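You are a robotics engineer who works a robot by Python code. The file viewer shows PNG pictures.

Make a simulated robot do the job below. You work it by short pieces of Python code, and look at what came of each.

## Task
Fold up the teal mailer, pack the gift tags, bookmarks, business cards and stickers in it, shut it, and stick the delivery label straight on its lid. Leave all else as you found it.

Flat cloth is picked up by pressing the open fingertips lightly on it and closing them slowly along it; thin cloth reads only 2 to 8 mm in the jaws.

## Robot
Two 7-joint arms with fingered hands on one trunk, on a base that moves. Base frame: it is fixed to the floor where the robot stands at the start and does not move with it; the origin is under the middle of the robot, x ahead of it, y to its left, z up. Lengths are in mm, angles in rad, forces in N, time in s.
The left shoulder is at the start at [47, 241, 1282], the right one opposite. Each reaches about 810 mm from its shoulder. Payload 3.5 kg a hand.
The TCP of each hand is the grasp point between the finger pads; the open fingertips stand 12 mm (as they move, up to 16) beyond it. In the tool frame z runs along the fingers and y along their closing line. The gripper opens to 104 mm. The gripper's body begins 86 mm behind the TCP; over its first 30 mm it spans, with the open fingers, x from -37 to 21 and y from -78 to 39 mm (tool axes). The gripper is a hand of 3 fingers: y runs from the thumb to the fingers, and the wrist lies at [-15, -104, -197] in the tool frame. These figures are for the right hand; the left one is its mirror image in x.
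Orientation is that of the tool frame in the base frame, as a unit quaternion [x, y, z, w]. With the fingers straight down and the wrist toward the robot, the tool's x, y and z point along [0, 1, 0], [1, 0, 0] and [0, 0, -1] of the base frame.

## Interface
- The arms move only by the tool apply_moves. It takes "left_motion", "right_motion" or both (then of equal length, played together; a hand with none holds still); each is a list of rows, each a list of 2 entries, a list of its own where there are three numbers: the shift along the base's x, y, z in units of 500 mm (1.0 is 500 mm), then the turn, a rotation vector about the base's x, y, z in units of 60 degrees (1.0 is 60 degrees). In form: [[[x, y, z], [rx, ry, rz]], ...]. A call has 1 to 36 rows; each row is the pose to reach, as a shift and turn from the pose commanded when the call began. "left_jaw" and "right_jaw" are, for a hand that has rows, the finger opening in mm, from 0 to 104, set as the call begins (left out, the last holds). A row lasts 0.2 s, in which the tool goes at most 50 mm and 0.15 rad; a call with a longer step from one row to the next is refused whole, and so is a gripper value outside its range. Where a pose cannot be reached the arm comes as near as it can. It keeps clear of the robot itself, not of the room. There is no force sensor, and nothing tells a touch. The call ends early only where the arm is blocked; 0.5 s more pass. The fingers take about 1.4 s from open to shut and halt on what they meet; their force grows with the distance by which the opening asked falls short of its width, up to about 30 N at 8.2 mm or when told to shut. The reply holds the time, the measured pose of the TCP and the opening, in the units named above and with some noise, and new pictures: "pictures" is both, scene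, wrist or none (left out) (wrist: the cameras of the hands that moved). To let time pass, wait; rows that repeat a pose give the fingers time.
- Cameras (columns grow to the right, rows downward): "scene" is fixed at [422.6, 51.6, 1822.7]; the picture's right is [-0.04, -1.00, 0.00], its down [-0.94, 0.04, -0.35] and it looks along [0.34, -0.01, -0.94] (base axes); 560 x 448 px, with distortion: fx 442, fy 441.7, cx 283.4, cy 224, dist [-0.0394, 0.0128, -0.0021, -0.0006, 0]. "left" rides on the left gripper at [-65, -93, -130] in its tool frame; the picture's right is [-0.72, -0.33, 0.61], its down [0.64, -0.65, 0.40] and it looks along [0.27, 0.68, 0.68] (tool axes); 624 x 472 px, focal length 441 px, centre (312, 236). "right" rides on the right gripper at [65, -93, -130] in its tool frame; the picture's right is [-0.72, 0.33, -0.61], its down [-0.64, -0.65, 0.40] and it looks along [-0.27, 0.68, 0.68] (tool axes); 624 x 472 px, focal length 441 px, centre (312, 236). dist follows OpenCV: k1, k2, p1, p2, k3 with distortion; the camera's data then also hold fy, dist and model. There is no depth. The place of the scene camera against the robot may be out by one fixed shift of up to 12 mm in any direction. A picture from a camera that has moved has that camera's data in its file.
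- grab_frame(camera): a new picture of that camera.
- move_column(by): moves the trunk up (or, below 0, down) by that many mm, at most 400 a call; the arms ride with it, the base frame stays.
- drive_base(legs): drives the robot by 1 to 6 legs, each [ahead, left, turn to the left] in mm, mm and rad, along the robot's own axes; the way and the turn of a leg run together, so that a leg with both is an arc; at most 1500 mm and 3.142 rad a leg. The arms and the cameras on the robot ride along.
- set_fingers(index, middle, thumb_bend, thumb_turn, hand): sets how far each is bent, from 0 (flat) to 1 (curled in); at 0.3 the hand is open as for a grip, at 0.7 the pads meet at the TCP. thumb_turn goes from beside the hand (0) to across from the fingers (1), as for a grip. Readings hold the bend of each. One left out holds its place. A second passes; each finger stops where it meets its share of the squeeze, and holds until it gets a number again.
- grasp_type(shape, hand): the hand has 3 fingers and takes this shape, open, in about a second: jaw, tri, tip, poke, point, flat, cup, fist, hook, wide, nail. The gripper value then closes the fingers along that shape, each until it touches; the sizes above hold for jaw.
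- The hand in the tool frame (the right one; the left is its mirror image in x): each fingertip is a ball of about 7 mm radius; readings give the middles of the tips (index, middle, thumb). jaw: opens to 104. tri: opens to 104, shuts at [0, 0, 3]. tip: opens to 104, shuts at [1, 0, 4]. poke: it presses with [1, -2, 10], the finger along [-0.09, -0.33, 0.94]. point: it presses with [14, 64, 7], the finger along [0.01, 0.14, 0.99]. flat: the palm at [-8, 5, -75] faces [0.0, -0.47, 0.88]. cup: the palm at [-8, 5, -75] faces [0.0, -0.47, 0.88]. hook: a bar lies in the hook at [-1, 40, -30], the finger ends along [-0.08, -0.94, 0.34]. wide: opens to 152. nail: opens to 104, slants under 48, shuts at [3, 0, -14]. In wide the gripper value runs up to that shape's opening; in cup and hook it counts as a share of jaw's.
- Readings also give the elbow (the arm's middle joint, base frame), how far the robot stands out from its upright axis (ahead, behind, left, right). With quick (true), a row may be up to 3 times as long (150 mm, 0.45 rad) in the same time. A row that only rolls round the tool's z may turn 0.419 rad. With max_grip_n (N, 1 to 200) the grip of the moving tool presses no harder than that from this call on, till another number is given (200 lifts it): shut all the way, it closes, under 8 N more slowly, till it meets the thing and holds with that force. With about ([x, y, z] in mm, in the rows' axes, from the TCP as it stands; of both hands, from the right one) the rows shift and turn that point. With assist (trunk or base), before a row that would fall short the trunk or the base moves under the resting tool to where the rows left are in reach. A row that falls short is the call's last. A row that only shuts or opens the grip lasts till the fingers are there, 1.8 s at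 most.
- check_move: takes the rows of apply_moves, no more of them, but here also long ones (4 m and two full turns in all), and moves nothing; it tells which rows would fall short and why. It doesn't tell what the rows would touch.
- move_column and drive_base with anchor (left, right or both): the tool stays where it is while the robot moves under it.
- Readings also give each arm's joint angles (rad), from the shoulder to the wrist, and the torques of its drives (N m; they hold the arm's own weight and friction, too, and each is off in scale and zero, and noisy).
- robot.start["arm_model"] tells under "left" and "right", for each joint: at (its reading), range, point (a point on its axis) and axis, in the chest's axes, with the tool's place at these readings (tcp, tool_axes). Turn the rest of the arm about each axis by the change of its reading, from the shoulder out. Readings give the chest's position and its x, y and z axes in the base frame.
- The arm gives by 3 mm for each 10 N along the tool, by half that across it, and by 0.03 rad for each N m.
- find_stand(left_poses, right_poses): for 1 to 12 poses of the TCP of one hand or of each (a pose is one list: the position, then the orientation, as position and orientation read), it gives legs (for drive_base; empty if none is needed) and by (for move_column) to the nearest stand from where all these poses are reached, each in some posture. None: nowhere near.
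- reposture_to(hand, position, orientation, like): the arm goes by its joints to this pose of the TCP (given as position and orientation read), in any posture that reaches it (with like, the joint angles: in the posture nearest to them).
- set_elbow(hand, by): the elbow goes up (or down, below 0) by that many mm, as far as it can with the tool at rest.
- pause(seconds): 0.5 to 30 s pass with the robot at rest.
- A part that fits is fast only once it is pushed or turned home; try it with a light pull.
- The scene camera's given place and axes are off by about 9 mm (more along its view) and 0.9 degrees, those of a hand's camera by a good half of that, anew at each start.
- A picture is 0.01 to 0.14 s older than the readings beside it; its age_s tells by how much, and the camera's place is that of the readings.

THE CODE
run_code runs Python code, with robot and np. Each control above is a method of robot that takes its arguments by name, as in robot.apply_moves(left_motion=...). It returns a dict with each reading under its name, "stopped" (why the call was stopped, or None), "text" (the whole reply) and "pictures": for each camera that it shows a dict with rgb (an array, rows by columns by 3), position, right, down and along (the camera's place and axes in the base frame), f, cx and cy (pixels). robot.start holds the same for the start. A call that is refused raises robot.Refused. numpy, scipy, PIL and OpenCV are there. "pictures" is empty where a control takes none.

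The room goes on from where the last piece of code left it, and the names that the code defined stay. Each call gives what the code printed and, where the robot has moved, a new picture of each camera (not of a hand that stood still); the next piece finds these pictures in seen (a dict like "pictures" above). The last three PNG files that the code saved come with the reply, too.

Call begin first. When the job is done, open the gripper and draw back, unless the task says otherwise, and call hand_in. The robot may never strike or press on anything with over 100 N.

Request:
begin()

```text
The code runs in /workdir/runs/start0.
clock: 0.0
left_position: [384.6, 144.4, 1014.4]
left_orientation: [0.707, 0.707, 0.0, -0.001]
left_grip_width: 103.7
left_shape: jaw
left_bend: [0.3, 0.3, 0.3, 0.97]
left_fingertips: [[-6.3, 57.2, 2.4], [10.6, 59.0, 4.0], [-0.3, -59.2, 2.0]]
left_joint angles: [0.264, 0.045, -0.382, 2.431, -0.138, -1.986, 0.309]
left_joint torques: [7.42, -0.67, 0.7, 5.23, -0.1, 0.8, 0.12]
left_elbow: [128.6, 243.5, 992.0]
right_position: [461.0, -216.1, 1000.0]
right_orientation: [0.707, 0.708, -0.001, 0.0]
right_grip_width: 103.4
right_shape: jaw
right_bend: [0.3, 0.3, 0.3, 0.97]
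right_fingertips: [[6.6, 57.6, 2.6], [-10.4, 58.7, 3.9], [-0.5, -58.6, 1.6]]
right_joint angles: [0.375, 0.218, -0.166, 2.178, 0.15, -1.796, 0.265]
right_joint torques: [8.51, 1.2, 1.11, 4.33, 0.0, 0.53, 0.1]
right_elbow: [162.7, -302.2, 1009.4]
trunk travel left (down, up): [-377.0, 377.0]
robot x, y, heading: [1.2, -2.7, 0.0]
stands out: [536.0, 240.0, 308.0, 359.0]
chest position: [26.6, -0.7, 1283.9]
chest axes: [[0.9973, 0.0, -0.0739], [0.0, 1.0, 0.0], [0.0739, 0.0, 0.9973]]
at 0 s; pictures: scene, right, left
```

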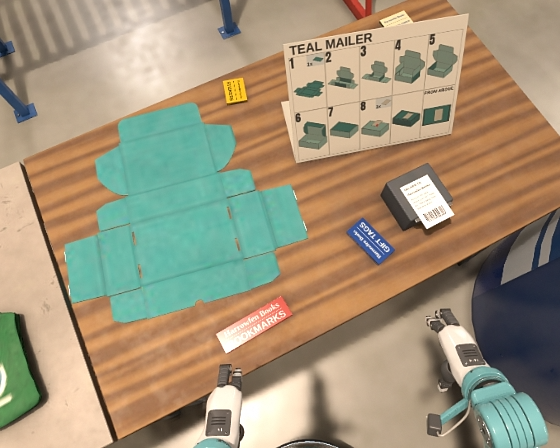

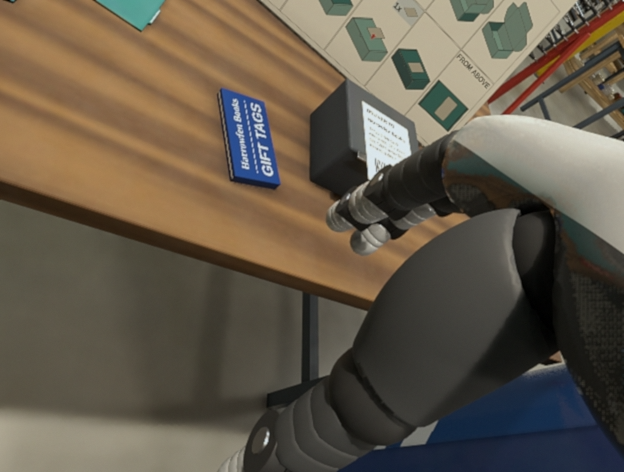

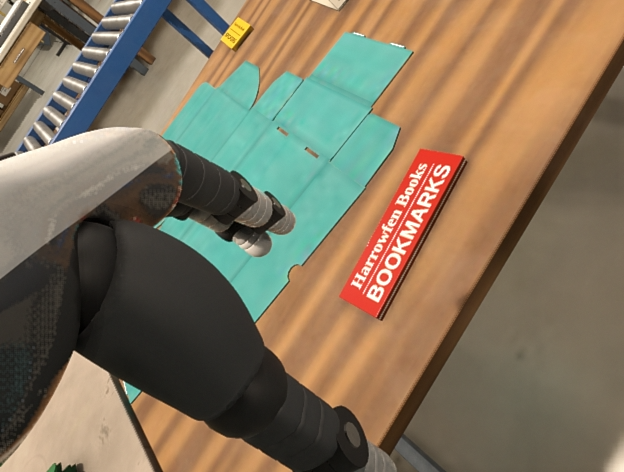

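```python
from PIL import Image
import cv2, json
print(robot.start.keys())
for k,v in robot.start['pictures'].items():
    print(k,{a:(b if a!='rgb' else b.shape) for a,b in v.items()})
im=robot.start['pictures']['scene']['rgb']
Image.fromarray(im).crop((270,0,480,170)).resize((1260,1020),Image.LANCZOS).save('a.png')
Image.fromarray(im).crop((50,70,330,360)).resize((1120,1160),Image.LANCZOS).save('b.png')
print(robot.start['arm_model'])
print([m for m in dir(robot) if not m.startswith('_')])
```

```text
dict_keys(['stopped', 'text', 'clock', 'left_position', 'left_orientation', 'left_grip_width', 'left_shape', 'left_bend', 'left_fingertips', 'left_joint angles', 'left_joint torques', 'left_elbow', 'right_position', 'right_orientation', 'right_grip_width', 'right_shape', 'right_bend', 'right_fingertips', 'right_joint angles', 'right_joint torques', 'right_elbow', 'trunk travel left (down, up)', 'robot x, y, heading', 'stands out', 'chest position', 'chest axes', 'pictures', 'arm_model'])
scene {'position': array([ 422.6,   51.6, 1822.7]), 'right': array([-0.0419, -0.9991,  0.    ]), 'down': array([-0.9377,  0.0393, -0.3452]), 'along': array([ 0.3449, -0.0145, -0.9385]), 'f': 442.0, 'cx': 283.4, 'cy': 224.0, 'fy': 441.7, 'dist': array([-0.0394,  0.0128, -0.0021, -0.0006,  0.    ]), 'model': 'radial', 'age_s': 0.074, 'rgb': (448, 560, 3)}
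right {'position': array([ 366.4, -152.5, 1130.2]), 'right': array([ 0.3276, -0.7184,  0.6137]), 'down': array([-0.6531, -0.6415, -0.4024]), 'along': array([ 0.6828, -0.269 , -0.6793]), 'f': 440.8, 'cx': 312.0, 'cy': 236.0, 'age_s': 0.036, 'rgb': (472, 624, 3)}
left {'position': array([ 290.7,   79.4, 1144.1]), 'right': array([-0.3271, -0.7187, -0.6136]), 'down': array([-0.6526,  0.6415, -0.4033]), 'along': array([ 0.6834,  0.2685, -0.6789]), 'f': 440.8, 'cx': 312.0, 'cy': 236.0, 'age_s': 0.043, 'rgb': (472, 624, 3)}
{'left': {'at': [0.26302, 0.04625, -0.38223, 2.43177, -0.13806, -1.98584, 0.30857], 'range': [[-1.15192, 2.96706], [-0.40143, 2.56563], [-2.56563, 2.56563], [0.03491, 2.51327], [-2.86234, 2.86234], [-2.00713, 2.00713], [-3.00197, 3.00197]], 'point': [[20.0, 173.5, 0.0], [20.0, 240.5, 0.0], [43.5, 244.7, -87.3], [124.2, 243.8, -284.5], [183.4, 211.7, -219.4], [257.2, 159.1, -53.2], [293.5, 159.1, -94.6]], 'axis': [[0.0, -1.0, 0.0], [0.9656, 0.0, 0.26], [-0.2597, -0.0462, 0.9646], [-0.349, -0.9268, -0.1384], [-0.3898, 0.2779, -0.8779], [-0.2284, -0.9528, -0.2002], [-0.6592, 0.0, 0.752]], 'slides': [False, False, False, False, False, False, False], 'tcp': [376.0, 144.0, -242.2], 'tool_axes': [[0.0, 1.0, 0.0], [0.9973, 0.0, 0.0739], [0.0739, 0.0, -0.9973]]}, 'right': {'at': [0.3749, 0.21782, -0.16563, 2.17782, 0.14923, -1.79559, 0.26494], 'range': [[-1.15192, 2.96706], [-0.40143, 2.56563], [-2.56563, 2.56563], [0.03491, 2.51327], [-2.86234, 2.86234], [-2.00713, 2.00713], [-3.00197, 3.00197]], 'point': [[20.0, -173.5, 0.0], [20.0, -240.5, 0.0], [52.3, -260.1, -82.2], [154.6, -301.0, -264.6], [228.2, -280.7, -210.5], [334.3, -232.4, -61.4], [370.6, -232.4, -102.8]], 'axis': [[0.0, -1.0, 0.0], [-0.9306, 0.0, -0.3661], [0.3575, -0.216, -0.9086], [0.0755, -0.963, 0.2587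], [0.5607, 0.2555, 0.7876], [0.1973, -0.965, 0.1726], [0.659, 0.0002, -0.7521]], 'slides': [False, False, False, False, False, False, False], 'tcp': [453.0, -217.3, -250.4], 'tool_axes': [[-0.0004, 1.0, -0.0001], [0.9973, 0.0004, 0.0737], [0.0737, -0.0001, -0.9973]]}}
['Refused', 'start']
at 0 s; pictures: a.png, b.png
```

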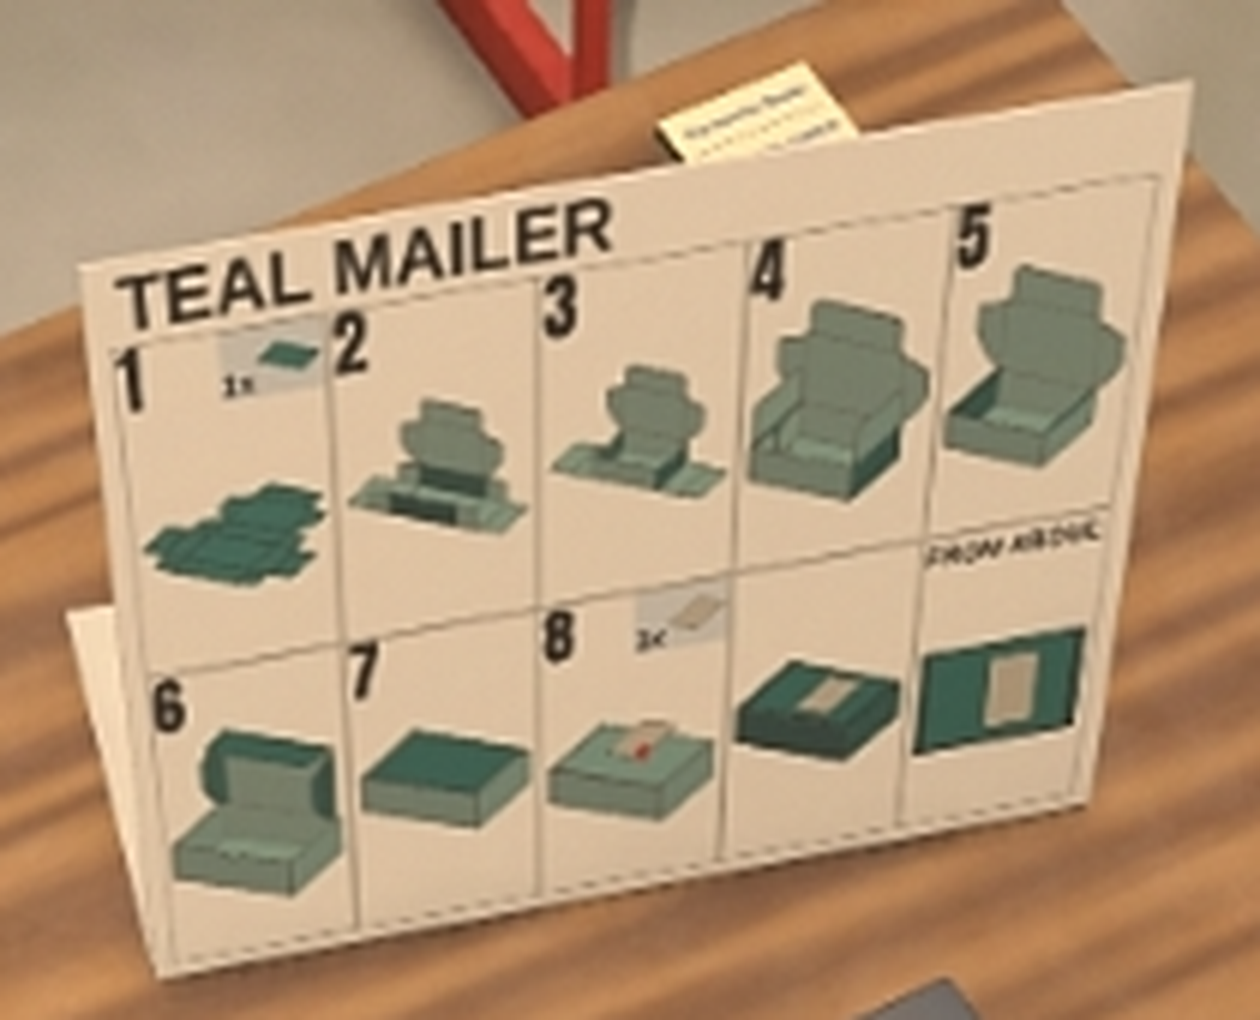

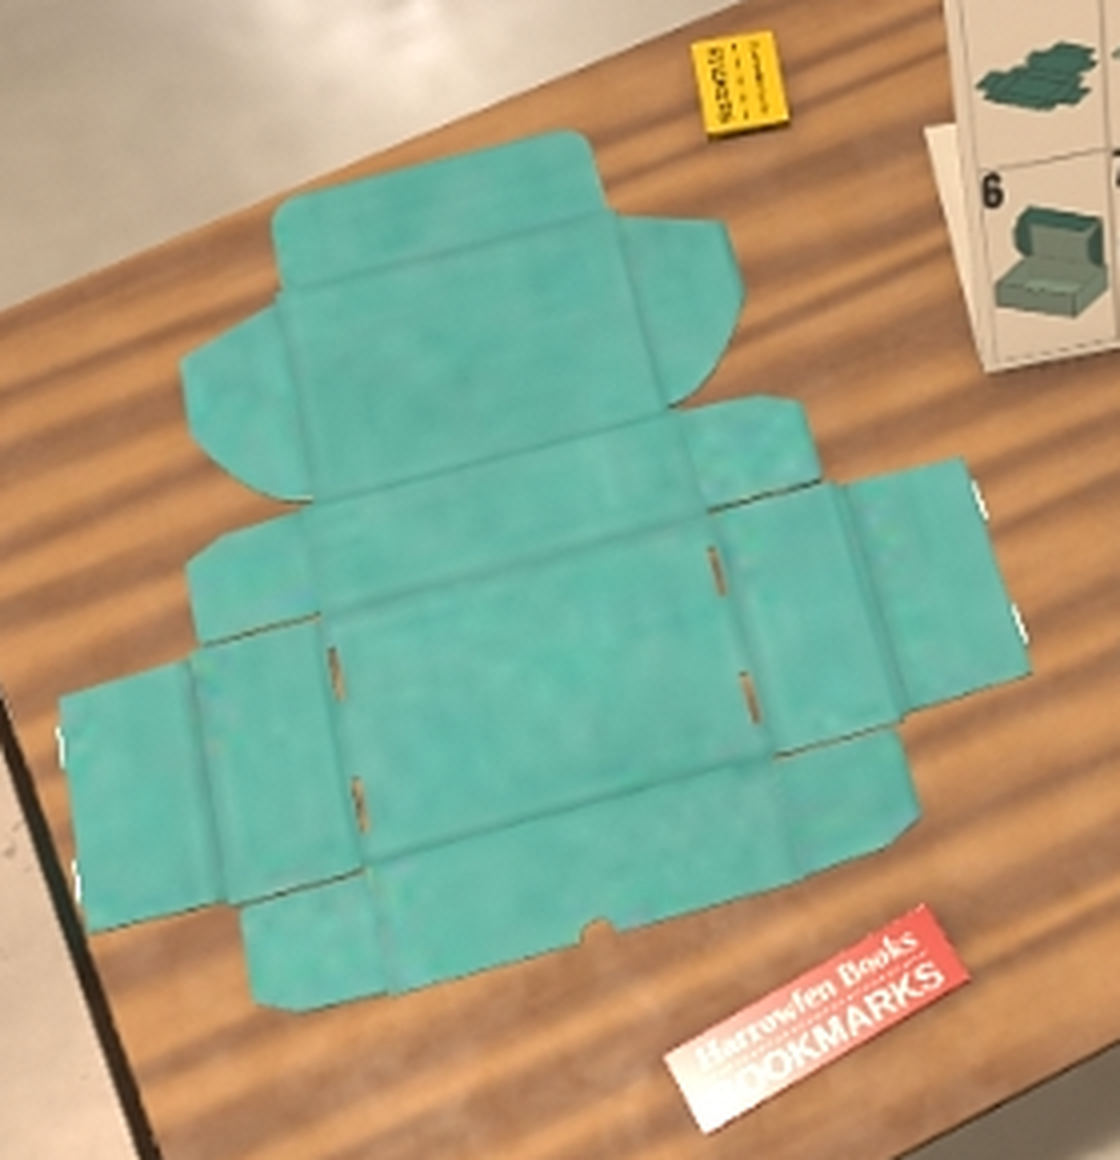

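```python
from scipy.spatial.transform import Rotation as Rot
np.set_printoptions(precision=2,suppress=True,linewidth=160)
def camK(c):
    K=np.array([[c['f'],0,c['cx']],[0,c.get('fy',c['f']),c['cy']],[0,0,1.]])
    d=np.array(c.get('dist',np.zeros(5)),float)
    R=np.array([c['right'],c['down'],c['along']],float)
    return K,d,R,np.array(c['position'],float)
def ray(c,uv):
    K,d,R,p=camK(c)
    n=cv2.undistortPoints(np.array(uv,float).reshape(-1,1,2),K,d).reshape(2)
    v=R.T@np.array([n[0],n[1],1.]); return p,v/np.linalg.norm(v)
def onz(c,uv,z):
    p,v=ray(c,uv); return p+v*(z-p[2])/v[2]
def proj(c,P):
    K,d,R,p=camK(c)
    Q=(np.atleast_2d(np.array(P,float))-p)@R.T
    uv,_=cv2.projectPoints(Q,np.zeros(3),np.zeros(3),K,d)
    return uv.reshape(-1,2)
def tri(obs):
    A=np.zeros((3,3));b=np.zeros(3);rs=[]
    for c,uv in obs:
        p,v=ray(c,uv);M=np.eye(3)-np.outer(v,v);A+=M;b+=M@p;rs.append((p,v))
    X=np.linalg.solve(A,b)
    return X,[round(float(np.linalg.norm(np.cross(X-p,v))),1) for p,v in rs]
S0=robot.start['pictures']
def crop(c,box,s,name):
    im=c['rgb'] if isinstance(c,dict) else c
    I=Image.fromarray(im).crop(box); I.resize((int(I.width*s),int(I.height*s)),Image.LANCZOS).save(name)
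# bookmarks corners
print(tri([(S0['scene'],(281,296)),(S0['left'],(420,149))]))
print(tri([(S0['scene'],(292.3,314.5)),(S0['left'],(465,156))]))
print(tri([(S0['scene'],(227,353.5)),(S0['left'],(378,318))]))
print(tri([(S0['scene'],(216,334)),(S0['left'],(340,297))]))
print('mailer',tri([(S0['scene'],(290.7,184.5)),(S0['left'],(346,32))]))
print('mailer',tri([(S0['scene'],(307.5,238.2)),(S0['left'],(413,52))]))
print('mailer',tri([(S0['scene'],(307.5,238.2)),(S0['right'],(141,31))]))
print('mailer',tri([(S0['left'],(413,52)),(S0['right'],(141,31))]))
crop(S0['left'],(200,0,500,340),3.5,'a.png')
crop(S0['right'],(180,0,560,220),3.2,'b.png')
```

```text
(array([618.9 ,  56.47, 807.53]), [7.6, 7.6])
(array([576.4 ,  31.78, 803.2 ]), [7.1, 7.1])
(array([491.  , 179.89, 817.97]), [7.9, 7.9])
(array([534.26, 203.78, 817.94]), [7.3, 7.3])
mailer (array([906.62,  19.1 , 797.62]), [6.5, 6.5])
mailer (array([761.87, -15.1 , 795.03]), [6.7, 6.7])
mailer (array([755.93, -17.4 , 802.06]), [4.4, 4.4])
mailer (array([766.08,  -9.3 , 791.68]), [0.8, 0.8])
at 0 s; pictures: a.png, b.png
```

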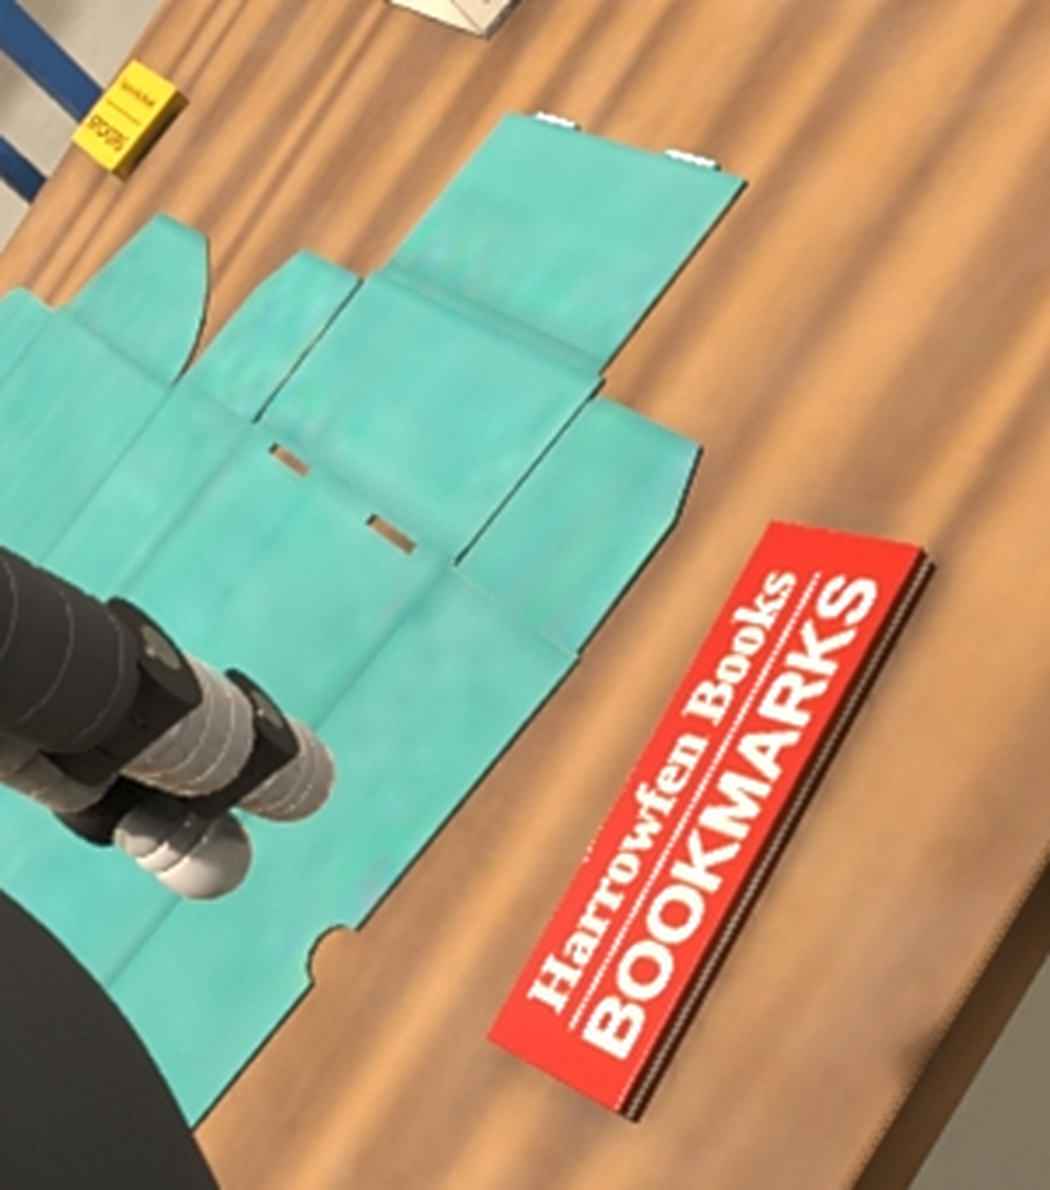

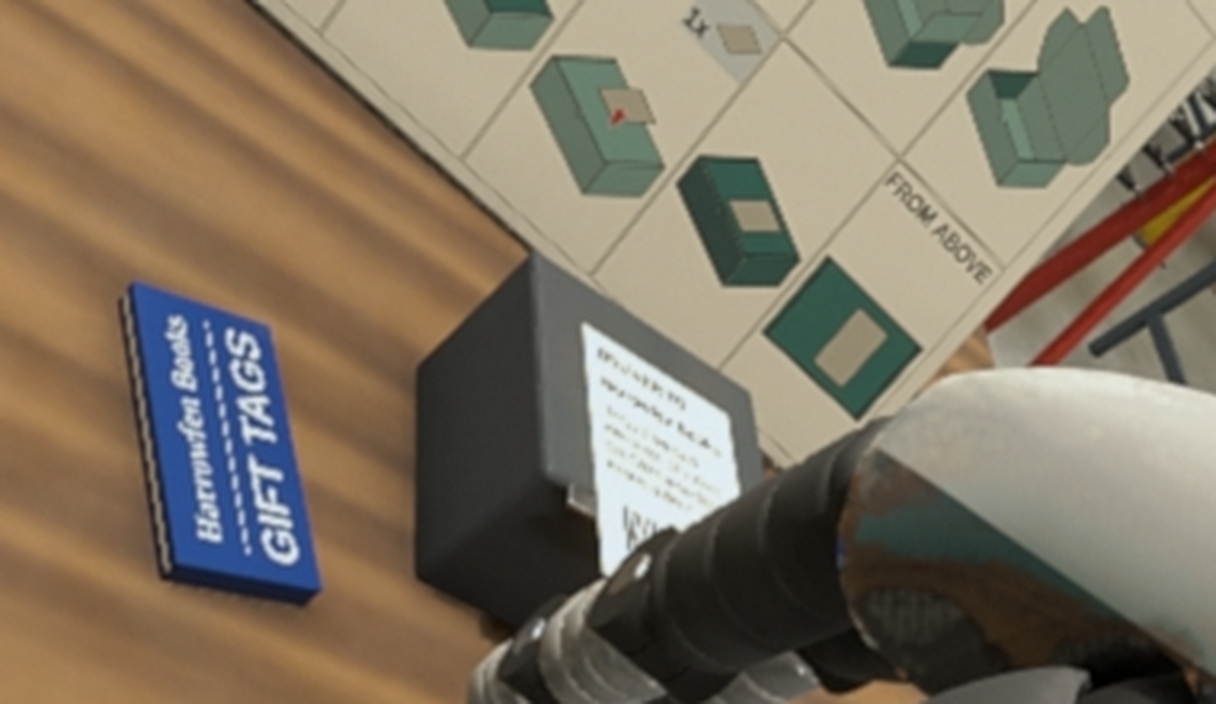

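```python
from PIL import ImageDraw
def ortho(c,z,xr,yr,s,name=None,grid=50,O=None,ang=0):
    # picture up=+x, left=+y (in frame O, ang)
    xs=np.arange(xr[1],xr[0],-1/s); ys=np.arange(yr[1],yr[0],-1/s)
    X,Y=np.meshgrid(xs,ys,indexing='ij')
    if O is not None:
        X,Y=O[0]+np.cos(ang)*X-np.sin(ang)*Y,O[1]+np.sin(ang)*X+np.cos(ang)*Y
    K,d,R,p=camK(c)
    Q=(np.stack([X,Y,np.full_like(X,z)],-1)-p)@R.T
    x=Q[...,0]/Q[...,2];y=Q[...,1]/Q[...,2];r2=x*x+y*y
    k1,k2,p1,p2,k3=d
    rad=1+k1*r2+k2*r2**2+k3*r2**3
    u=K[0,0]*(x*rad+2*p1*x*y+p2*(r2+2*x*x))+K[0,2]
    v=K[1,1]*(y*rad+p1*(r2+2*y*y)+2*p2*x*y)+K[1,2]
    u[Q[...,2]<=0]=-10
    out=cv2.remap(c['rgb'],u.astype(np.float32),v.astype(np.float32),cv2.INTER_CUBIC)
    I=Image.fromarray(out)
    if grid:
        D=ImageDraw.Draw(I,'RGBA')
        for gx in np.arange(np.ceil(xr[0]/grid)*grid,xr[1],grid):
            r=(xr[1]-gx)*s;D.line([(0,r),(I.width,r)],fill=(255,255,255,70));D.text((2,r),str(int(gx)),fill=(255,255,0,255))
        for gy in np.arange(np.ceil(yr[0]/grid)*grid,yr[1],grid):
            r=(yr[1]-gy)*s;D.line([(r,0),(r,I.height)],fill=(255,255,255,70));D.text((r+2,2),str(int(gy)),fill=(255,255,0,255))
    if name:I.save(name)
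    return I
ortho(S0['scene'],797,(250,1500),(-750,750),0.9,'a.png',100);
```

```text
at 0 s; pictures: a.png
```

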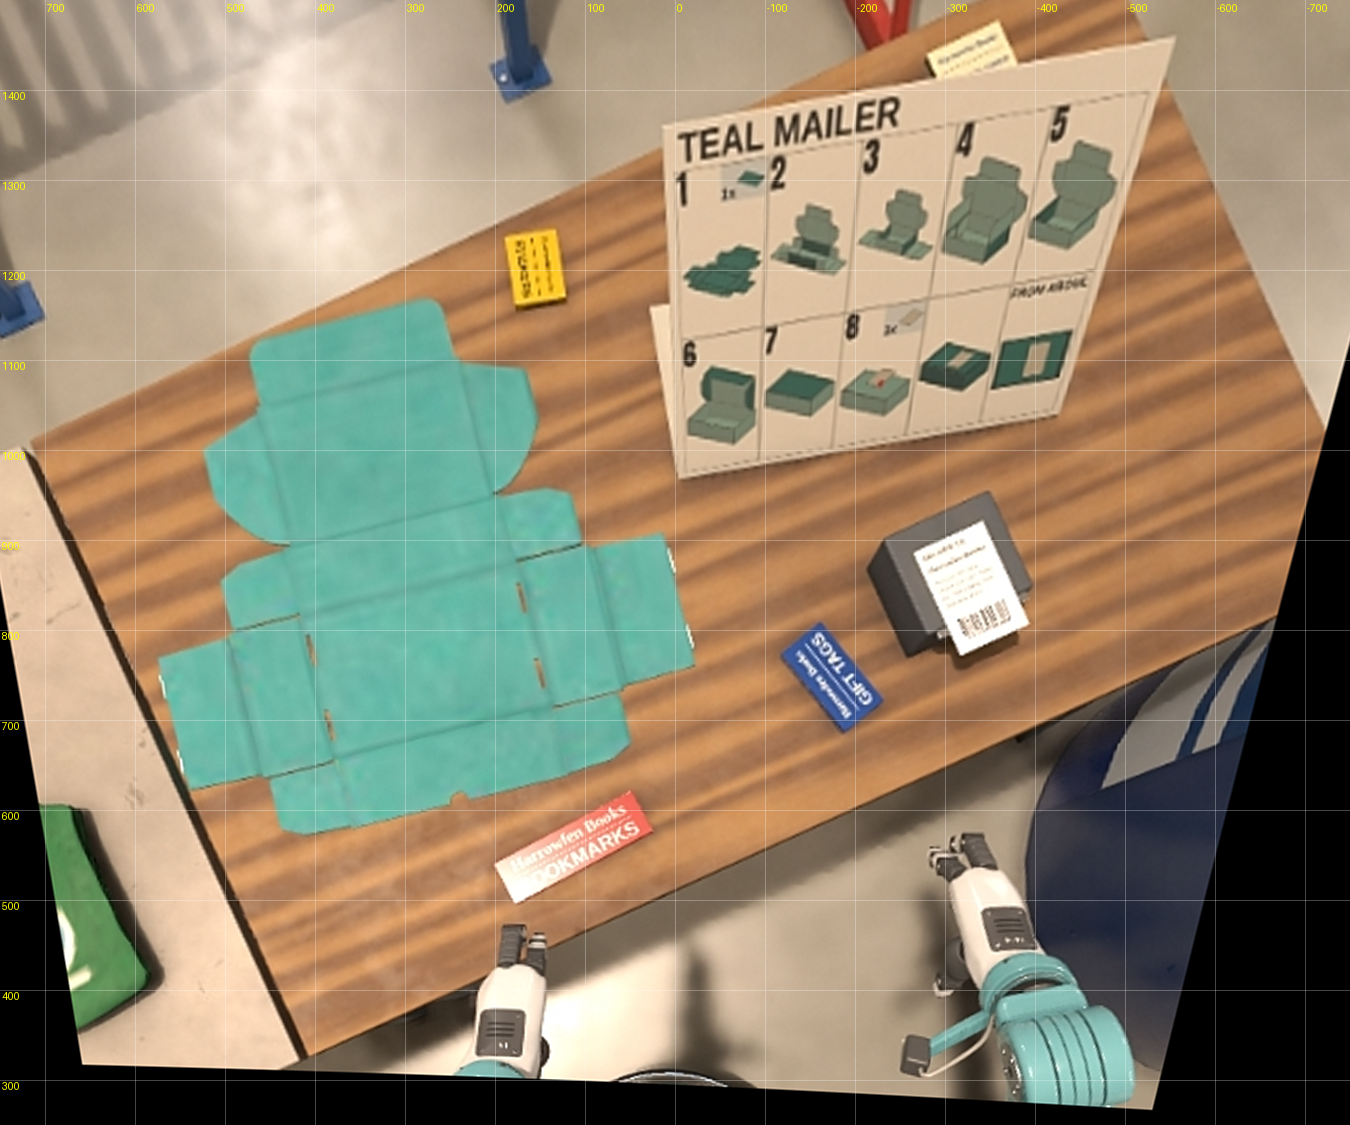

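```python
LAST=dict(robot.start); PICS={}
CMD={}
def meas(h,r=None):
    r=r or LAST
    return np.array(r[h+'_position'],float),Rot.from_quat(r[h+'_orientation'])
def sync(hs=('left','right')):
    for h in hs: CMD[h]=meas(h)
def upd(r):
    global LAST
    LAST={**LAST,**r}
    for k,v in r.get('pictures',{}).items(): PICS[k]=v
    if r.get('stopped'): print('STOPPED:',r['stopped'])
    return r
sync()
def path(start,wps,step,rstep):
    out=[];p0,R0=start
    for p,R in wps:
        p=p0 if p is None else np.array(p,float);R=R0 if R is None else R
        rv=(R*R0.inv()).as_rotvec()
        n=max(1,int(np.ceil(max(np.linalg.norm(p-p0)/step,np.linalg.norm(rv)/rstep)-1e-6)))
        for i in range(1,n+1): out.append((p0+(p-p0)*i/n,Rot.from_rotvec(rv*i/n)*R0))
        p0,R0=p,R
    return out
def rows_of(h,ps):
    p0,R0=CMD[h]
    return [[((p-p0)/500).tolist(),((R*R0.inv()).as_rotvec()/(np.pi/3)).tolist()] for p,R in ps]
def norm_w(w):
    if w is None: return None
    return [w] if isinstance(w,tuple) else list(w)
def go(L=None,R=None,lj=None,rj=None,step=40,rstep=0.13,hold=0,quiet=False,**kw):
    P={}
    if L is None and lj is not None: L=CMD['left']
    if R is None and rj is not None: R=CMD['right']
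    for h,w in (('left',norm_w(L)),('right',norm_w(R))):
        if w is not None: P[h]=path(CMD[h],w,step,rstep)
    n=max(len(v) for v in P.values())+hold
    for h in P: P[h]+= [P[h][-1]]*(n-len(P[h]))
    for i in range(0,n,36):
        a=dict(kw)
        for h in P: a[h+'_motion']=rows_of(h,P[h][i:i+36])
        if i==0:
            if lj is not None:a['left_jaw']=lj
            if rj is not None:a['right_jaw']=rj
        r=upd(robot.apply_moves(**a))
        if r.get('stopped'):
            print(r['text'][:600]); sync(P.keys()); return False
        for h in P: CMD[h]=P[h][i:i+36][-1]
    if not quiet:
        for h in P:
            p,Rr=meas(h);print(h,'at',p,'err',p-CMD[h][0],'rot err',np.round((Rr*CMD[h][1].inv()).as_rotvec(),3),'w',LAST[h+'_grip_width'])
    return True
def rel(h,d,rv=None):
    p,R=CMD[h]; return (p+np.array(d,float),R if rv is None else Rot.from_rotvec(rv)*R)
def snap(cam):
    r=robot.grab_frame(camera=cam); upd(r); return r['pictures'][cam]
def drive(legs,**kw):
    r=upd(robot.drive_base(legs=legs,**kw)); sync(); print('base',LAST['robot x, y, heading'],LAST['stands out']); return r
go(L=rel('left',(0,40,80)),R=rel('right',(-70,20,100)))
print(LAST['text'])
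r=drive([[0,0,1.1]])
c=r['pictures']['scene']; print({a:b for a,b in c.items() if a!='rgb'}); Image.fromarray(c['rgb']).save('a.png'); SL=c
```

```text
left at [ 382.   183.2 1093.8] err [-2.6 -1.2 -0.6] rot err [0. 0. 0.] w 103.7
right at [ 389.7 -195.7 1100.6] err [-1.3  0.4  0.6] rot err [ 0.   -0.01 -0.  ] w 103.8
clock: 3.3
left_position: [382.0, 183.2, 1093.8]
left_orientation: [0.707, 0.707, 0.0, -0.001]
left_grip_width: 103.7
left_shape: jaw
left_bend: [0.3, 0.3, 0.3, 0.97]
left_fingertips: [[-6.3, 57.2, 2.4], [10.6, 59.0, 4.0], [-0.3, -59.2, 2.0]]
left_joint angles: [1.543, 0.979, -1.419, 2.512, 0.946, -1.614, 1.487]
left_joint torques: [10.21, 0.33, 6.9, 0.02, -0.53, -0.03, 0.13]
left_elbow: [237.2, 476.3, 1266.2]
right_position: [389.7, -195.7, 1100.6]
right_orientation: [0.707, 0.707, 0.002, 0.002]
right_grip_width: 103.8
right_shape: jaw
right_bend: [0.3, 0.3, 0.3, 0.97]
right_fingertips: [[6.6, 57.6, 2.6], [-10.4, 58.7, 3.9], [-0.5, -58.6, 1.6]]
right_joint angles: [0.84, 0.719, -0.599, 2.494, 0.735, -2.018, 1.045]
right_joint torques: [8.41, 2.89, 3.72, 1.32, -0.32, 0.38, 0.04]
right_elbow: [225.1, -427.7, 1125.2]
left joints allow a turn about the tool's z of: [4.363, -1.396]
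right joints allow a turn about the tool's z of: [1.571, -4.363]
trunk travel left (down, up): [-377.0, 377.0]
robot x, y, heading: [1.2, -2.7, 0.0]
stands out: [465.0, 240.0, 539.0, 502.0]
chest position: [26.5, -0.8, 1284.3]
chest axes: [[0.9973, 0.0, -0.0737], [0.0, 1.0, 0.0001], [0.0737, -0.0001, 0.9973]]
base [-2.6, -0.7, 1.127] [466.0, 240.0, 539.0, 502.0]
{'position': array([ 422.6,   51.6, 1822.7]), 'right': array([-0.04, -1.  ,  0.  ]), 'down': array([-0.94,  0.04, -0.35]), 'along': array([ 0.34, -0.01, -0.94]), 'f': 442.0, 'cx': 283.4, 'cy': 224.0, 'fy': 441.7, 'dist': array([-0.04,  0.01, -0.  , -0.  ,  0.  ]), 'model': 'radial', 'age_s': 0.052}
at 7 s; pictures: scene, right, left, a.png
```

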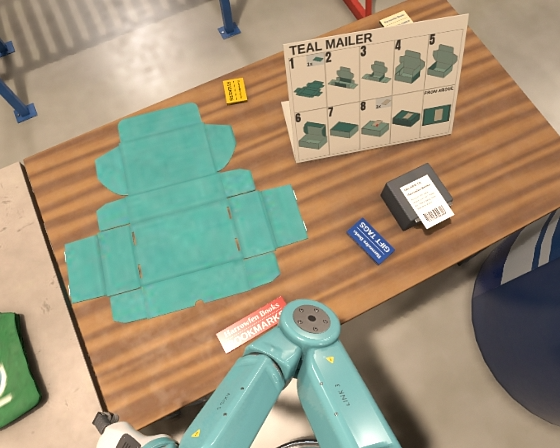

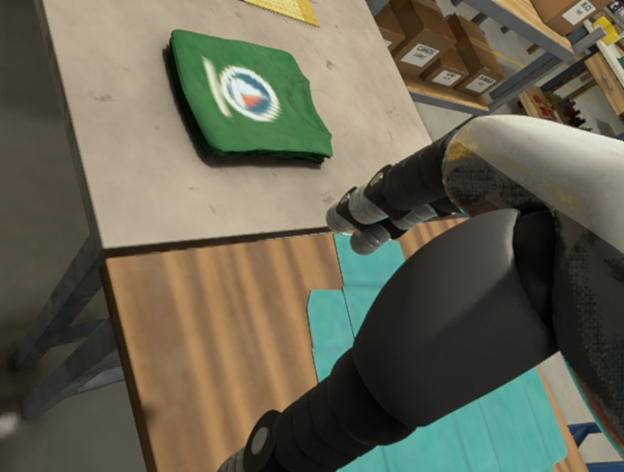

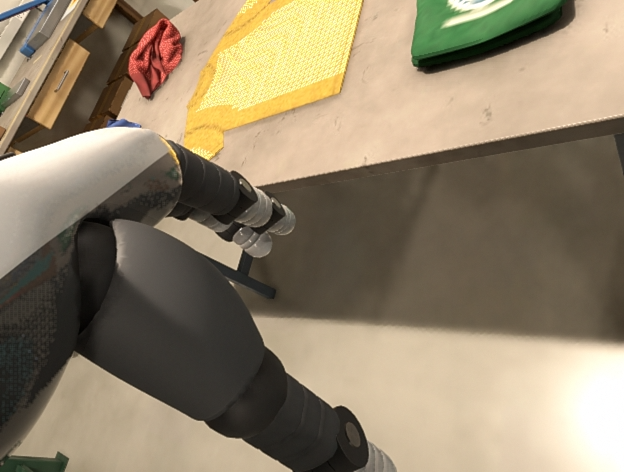

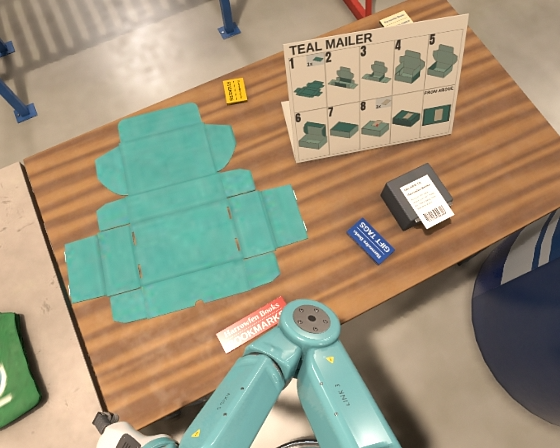

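```python
V={}
V['a_l']=seen['left'];V['a_r']=seen['right']
r=drive([[0,0,-0.7]])
V['b_l']=snap('left');V['b_r']=snap('right')
r=drive([[0,0,-0.9]])
V['c_l']=snap('left');V['c_r']=snap('right')
def side(ims,name):
    ims=[i['rgb'] if isinstance(i,dict) else np.array(i) for i in ims]
    H=max(i.shape[0] for i in ims)
    Image.fromarray(np.hstack([np.pad(i,((0,H-i.shape[0]),(0,4),(0,0))) for i in ims])).save(name)
side([V['b_l'],V['b_r']],'a.png')
```

```text
base [2.0, -0.3, 0.422] [466.0, 240.0, 539.0, 502.0]
base [0.2, -4.1, -0.463] [466.0, 240.0, 539.0, 502.0]
at 11 s; pictures: scene, right, left, a.png
```

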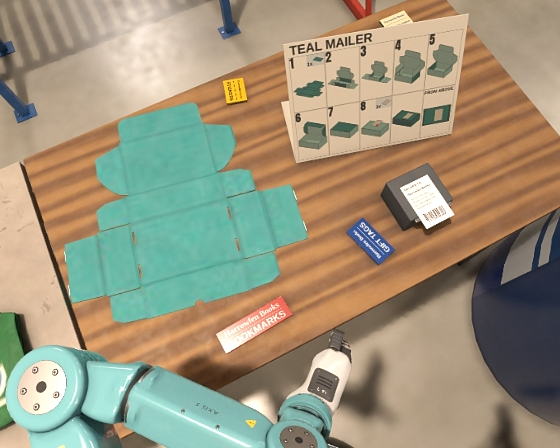

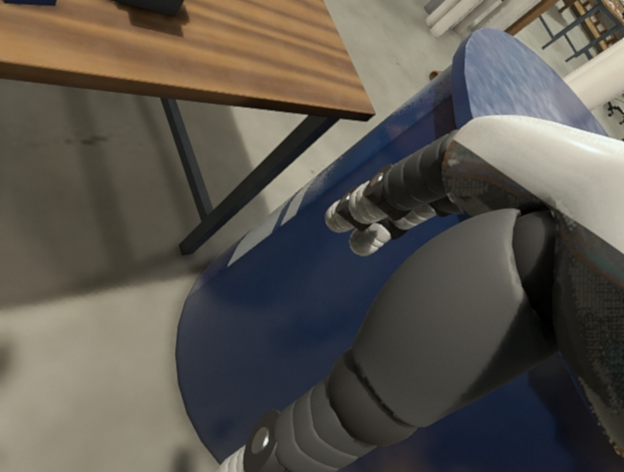

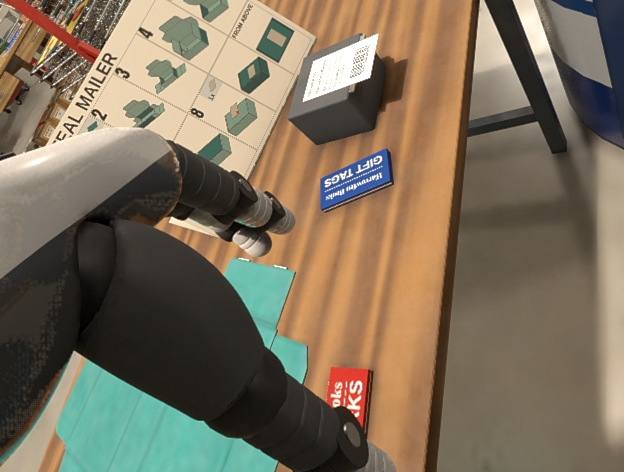

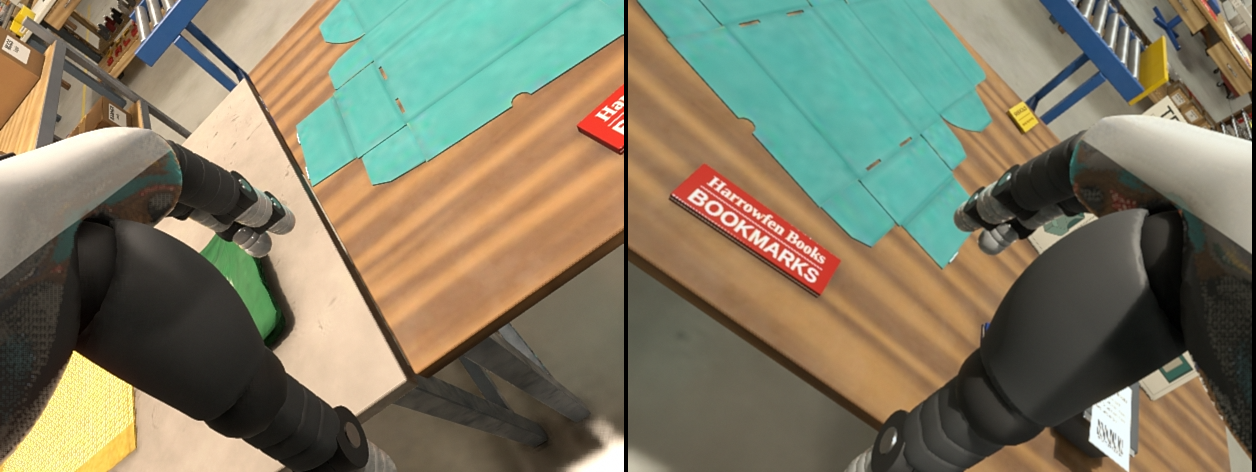

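```python
TH=0.428
r=drive([[0,0,TH-LAST['robot x, y, heading'][2]]])
for sh in ['poke','point','flat','hook','tip','nail']:
    upd(robot.grasp_type(shape=sh,hand='left')); print(sh,LAST['left_bend'],LAST['left_fingertips'],LAST['left_grip_width'],LAST['left_position'])
for w in [70,48,35,20,8,0]:
    go(lj=w,quiet=True);print(w,LAST['left_bend'],LAST['left_fingertips'],LAST['left_grip_width'],LAST['left_position'])
go(lj=44)
print(LAST['text'])
```

```text
base [-2.1, -0.2, 0.424] [466.0, 240.0, 539.0, 502.0]
poke [0.66, 0.9, 1.0, 0.92] [[-0.9, 6.3, 4.6], [9.6, -2.6, -43.7], [-11.8, 0.9, -37.3]] 0.0 [272.8, 324.7, 1094.9]
point [0.28, 0.98, 0.99, 0.68] [[-13.2, 60.4, 2.7], [9.9, -8.1, -55.1], [-20.5, 35.1, -27.7]] 0.0 [272.9, 324.7, 1094.9]
flat [0.03, 0.04, 0.33, 0.12] [[-10.8, 90.5, -19.4], [10.9, 100.7, -13.8], [-42.0, 56.3, -47.2]] 0.0 [272.9, 324.8, 1094.9]
hook [0.58, 0.5, 0.77, 0.12] [[-7.8, 33.6, -16.7], [11.6, 39.6, -8.0], [-47.6, 49.6, -43.2]] 40.3 [272.9, 324.7, 1094.9]
tip [0.31, 0.91, 0.32, 0.91] [[-0.4, 57.9, 3.3], [10.0, -2.4, -44.6], [-6.7, -55.2, 2.7]] 100.2 [272.8, 324.7, 1094.9]
nail [0.3, 0.93, 0.3, 0.97] [[-0.4, 57.9, 3.3], [9.3, -3.9, -47.4], [-0.5, -59.9, 1.7]] 103.6 [272.9, 324.8, 1094.9]
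70 [0.43, 0.93, 0.43, 1.0] [[-0.2, 42.1, 2.9], [9.3, -3.9, -47.4], [1.2, -43.8, 3.0]] 71.0 [272.9, 324.7, 1094.9]
48 [0.6, 0.93, 0.38, 1.0] [[-1.2, 31.4, -13.6], [9.3, -3.9, -47.4], [-0.8, -32.3, -14.1]] 48.0 [272.9, 324.7, 1094.9]
35 [0.68, 0.93, 0.47, 1.0] [[-1.5, 23.8, -13.6], [9.3, -3.9, -47.4], [-2.0, -25.7, -15.9]] 35.2 [272.9, 324.7, 1094.9]
20 [0.72, 0.93, 0.5, 1.0] [[-2.6, 16.0, -14.5], [9.5, -3.8, -47.8], [-1.0, -16.4, -14.7]] 18.8 [272.9, 324.7, 1094.9]
8 [0.77, 0.95, 1.0, 1.0] [[-5.1, 5.1, -16.7], [9.6, -4.4, -50.0], [-3.5, -6.7, -17.8]] 6.3 [272.9, 324.8, 1094.9]
0 [0.76, 0.94, 0.51, 1.0] [[-4.9, 4.9, -13.6], [8.4, -4.0, -47.1], [-2.8, -6.4, -15.9]] 0.2 [272.9, 324.8, 1094.9]
left at [ 272.9  324.7 1094.9] err [-0.1  0.1  0. ] rot err [0. 0. 0.] w 43.2
clock: 29.4
left_position: [272.9, 324.7, 1094.9]
left_orientation: [0.542, 0.841, 0.0, 0.0]
left_grip_width: 43.2
left_shape: nail
left_bend: [0.62, 0.93, 0.4, 1.0]
left_fingertips: [[-1.0, 28.8, -13.7], [9.5, -3.8, -47.3], [-0.8, -29.9, -13.4]]
left_joint angles: [1.541, 0.977, -1.419, 2.512, 0.946, -1.614, 1.487]
left_joint torques: [10.43, 0.59, 6.88, 0.28, -0.54, 0.12, 0.11]
left_elbow: [23.3, 531.6, 1269.0]
right_position: [435.4, -17.7, 1098.8]
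right_orientation: [0.542, 0.841, 0.001, 0.001]
right_grip_width: 103.8
right_shape: jaw
right_bend: [0.3, 0.3, 0.3, 0.97]
right_fingertips: [[6.6, 57.6, 2.6], [-10.4, 58.7, 3.9], [-0.5, -58.6, 1.6]]
right_joint angles: [0.84, 0.719, -0.595, 2.492, 0.738, -2.016, 1.044]
right_joint torques: [8.92, 2.74, 3.57, 1.63, -0.35, 0.29, 0.1]
right_elbow: [384.2, -298.2, 1127.5]
left joints allow a turn about the tool's z of: [4.363, -1.396]
trunk travel left (down, up): [-378.0, 376.0]
robot x, y, heading: [-2.1, -0.2, 0.424]
stands out: [466.0, 240.0, 539.0, 502.0]
chest position: [23.9, 11.5, 1284.1]
chest axes: [[0.9083, 0.4118, -0.0737], [-0.4129, 0.9108, 0.0], [0.0671, 0.0304, 0.9973]]
at 29 s; pictures: scene, right, left
```

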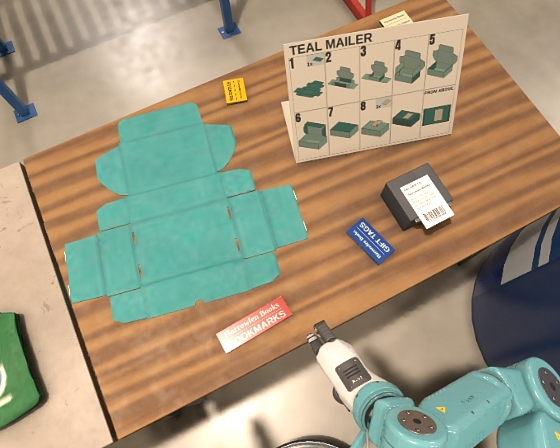

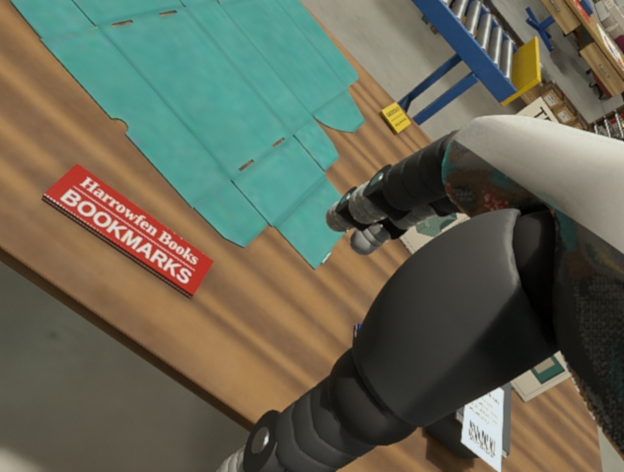

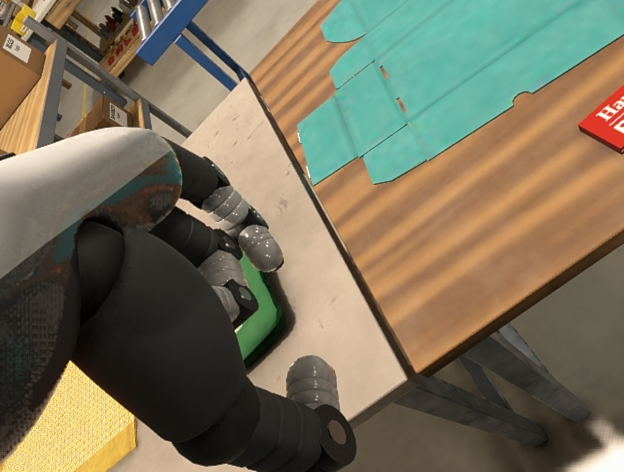

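```python
RT=Rot.from_rotvec([0,0,TH]); RTi=RT.inv()
def meas(h,r=None):
    r=r or LAST
    return RTi.apply(np.array(r[h+'_position'],float)),RTi*Rot.from_quat(r[h+'_orientation'])
def rows_of(h,ps):
    p0,R0=CMD[h]
    return [[(RT.apply(p-p0)/500).tolist(),(RT.apply((R*R0.inv()).as_rotvec())/(np.pi/3)).tolist()] for p,R in ps]
def camK(c):
    K=np.array([[c['f'],0,c['cx']],[0,c.get('fy',c['f']),c['cy']],[0,0,1.]])
    d=np.array(c.get('dist',np.zeros(5)),float)
    R=RTi.apply(np.array([c['right'],c['down'],c['along']],float))
    return K,d,R,RTi.apply(np.array(c['position'],float))
def ori(z,y):
    z=np.array(z,float);z/=np.linalg.norm(z);y=np.array(y,float);y-=z*(y@z);y/=np.linalg.norm(y)
    return Rot.from_matrix(np.array([np.cross(y,z),y,z]).T)
def O(yaw=0,pitch=0,roll=0):
    # yaw: heading of tool y (deg, left +); pitch: + tilts the fingers (z) toward the heading; roll about heading axis
    return Rot.from_euler('z',yaw,degrees=True)*Rot.from_euler('x',roll,degrees=True)*Rot.from_euler('y',-pitch,degrees=True)*ori([0,0,-1],[1,0,0])
def P(*a): return np.array(a,float)
def chk(L=None,R=None):
    a={}
    Ps={}
    for h,w in (('left',norm_w(L)),('right',norm_w(R))):
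        if w is not None: Ps[h]=w
    n=max(len(v) for v in Ps.values())
    for h in Ps: a[h+'_motion']=rows_of(h,Ps[h]+[Ps[h][-1]]*(n-len(Ps[h])))
    r=robot.check_move(**a); print(r['text']); return r
sync()
print(CMD['left'][0],CMD['right'][0])
r=chk(L=(P(480,150,1000),O(0)),R=(P(400,-40,1000),O(80,40)))
print({k:v for k,v in r.items() if k!='text'})
```

```text
[ 383.05  182.14 1094.9 ] [ 388.78 -196.82 1098.8 ]
right hand would fall short: row 1 (row 1: joint 4 at its end (1 is at the shoulder); short by 169.0 mm and 1.396 rad; another posture of the arm reaches the last pose; with assist the robot looks for a place from which the rows are in reach)
left fingertips at the last pose, as now bent (base frame): [[401.0, 347.0, 1013.0], [367.0, 343.0, 1046.0], [347.0, 323.0, 1013.0]]
right fingertips at the last pose, as now bent (base frame): [[364.0, 173.0, 1036.0], [380.0, 178.0, 1036.0], [392.0, 87.0, 962.0]]
{'stopped': None, 'right hand would fall short': 'row 1 (row 1: joint 4 at its end (1 is at the shoulder); short by 169.0 mm and 1.396 rad; another posture of the arm reaches the last pose; with assist the robot looks for a place from which the rows are in reach)', 'left fingertips at the last pose, as now bent (base frame)': [[401.0, 347.0, 1013.0], [367.0, 343.0, 1046.0], [347.0, 323.0, 1013.0]], 'right fingertips at the last pose, as now bent (base frame)': [[364.0, 173.0, 1036.0], [380.0, 178.0, 1036.0], [392.0, 87.0, 962.0]], 'pictures': {}}
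at 29 s; pictures: scene
```

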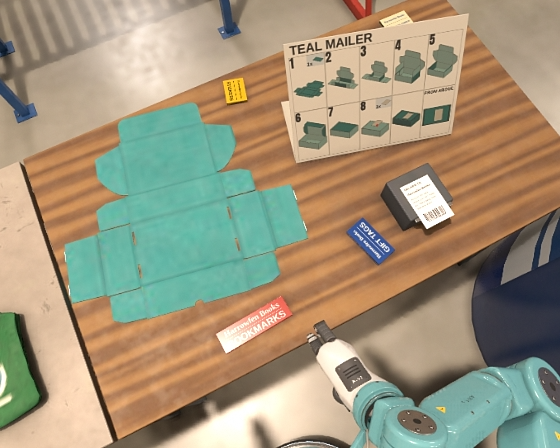

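```python
r=chk(L=[(P(540,170,1000),O(0))],R=[(P(500,-200,1000),O(0)),(P(500,-120,1000),O(40,30)),(P(480,0,1000),O(75,40))])
if 'fall short' not in r['text']:
    go(L=[(P(540,170,1000),O(0))],R=[(P(500,-200,1000),O(0)),(P(500,-120,1000),O(40,30)),(P(480,0,1000),O(75,40))])
    c=snap('right'); crop(c,(0,0,400,400),3,'a.png')
```

```text
every row is in reach
left fingertips at the last pose, as now bent (base frame): [[447.0, 390.0, 1013.0], [413.0, 386.0, 1046.0], [393.0, 366.0, 1013.0]]
right fingertips at the last pose, as now bent (base frame): [[424.0, 243.0, 1036.0], [441.0, 248.0, 1036.0], [445.0, 155.0, 962.0]]
left at [539.58 169.87 999.6 ] err [-0.42 -0.13 -0.4 ] rot err [ 0.  0. -0.] w 43.8
right at [ 481.24   -1.36 1002.  ] err [ 1.24 -1.36  2.  ] rot err [-0.01 -0.    0.  ] w 103.8
at 33 s; pictures: scene, right, left, a.png
```

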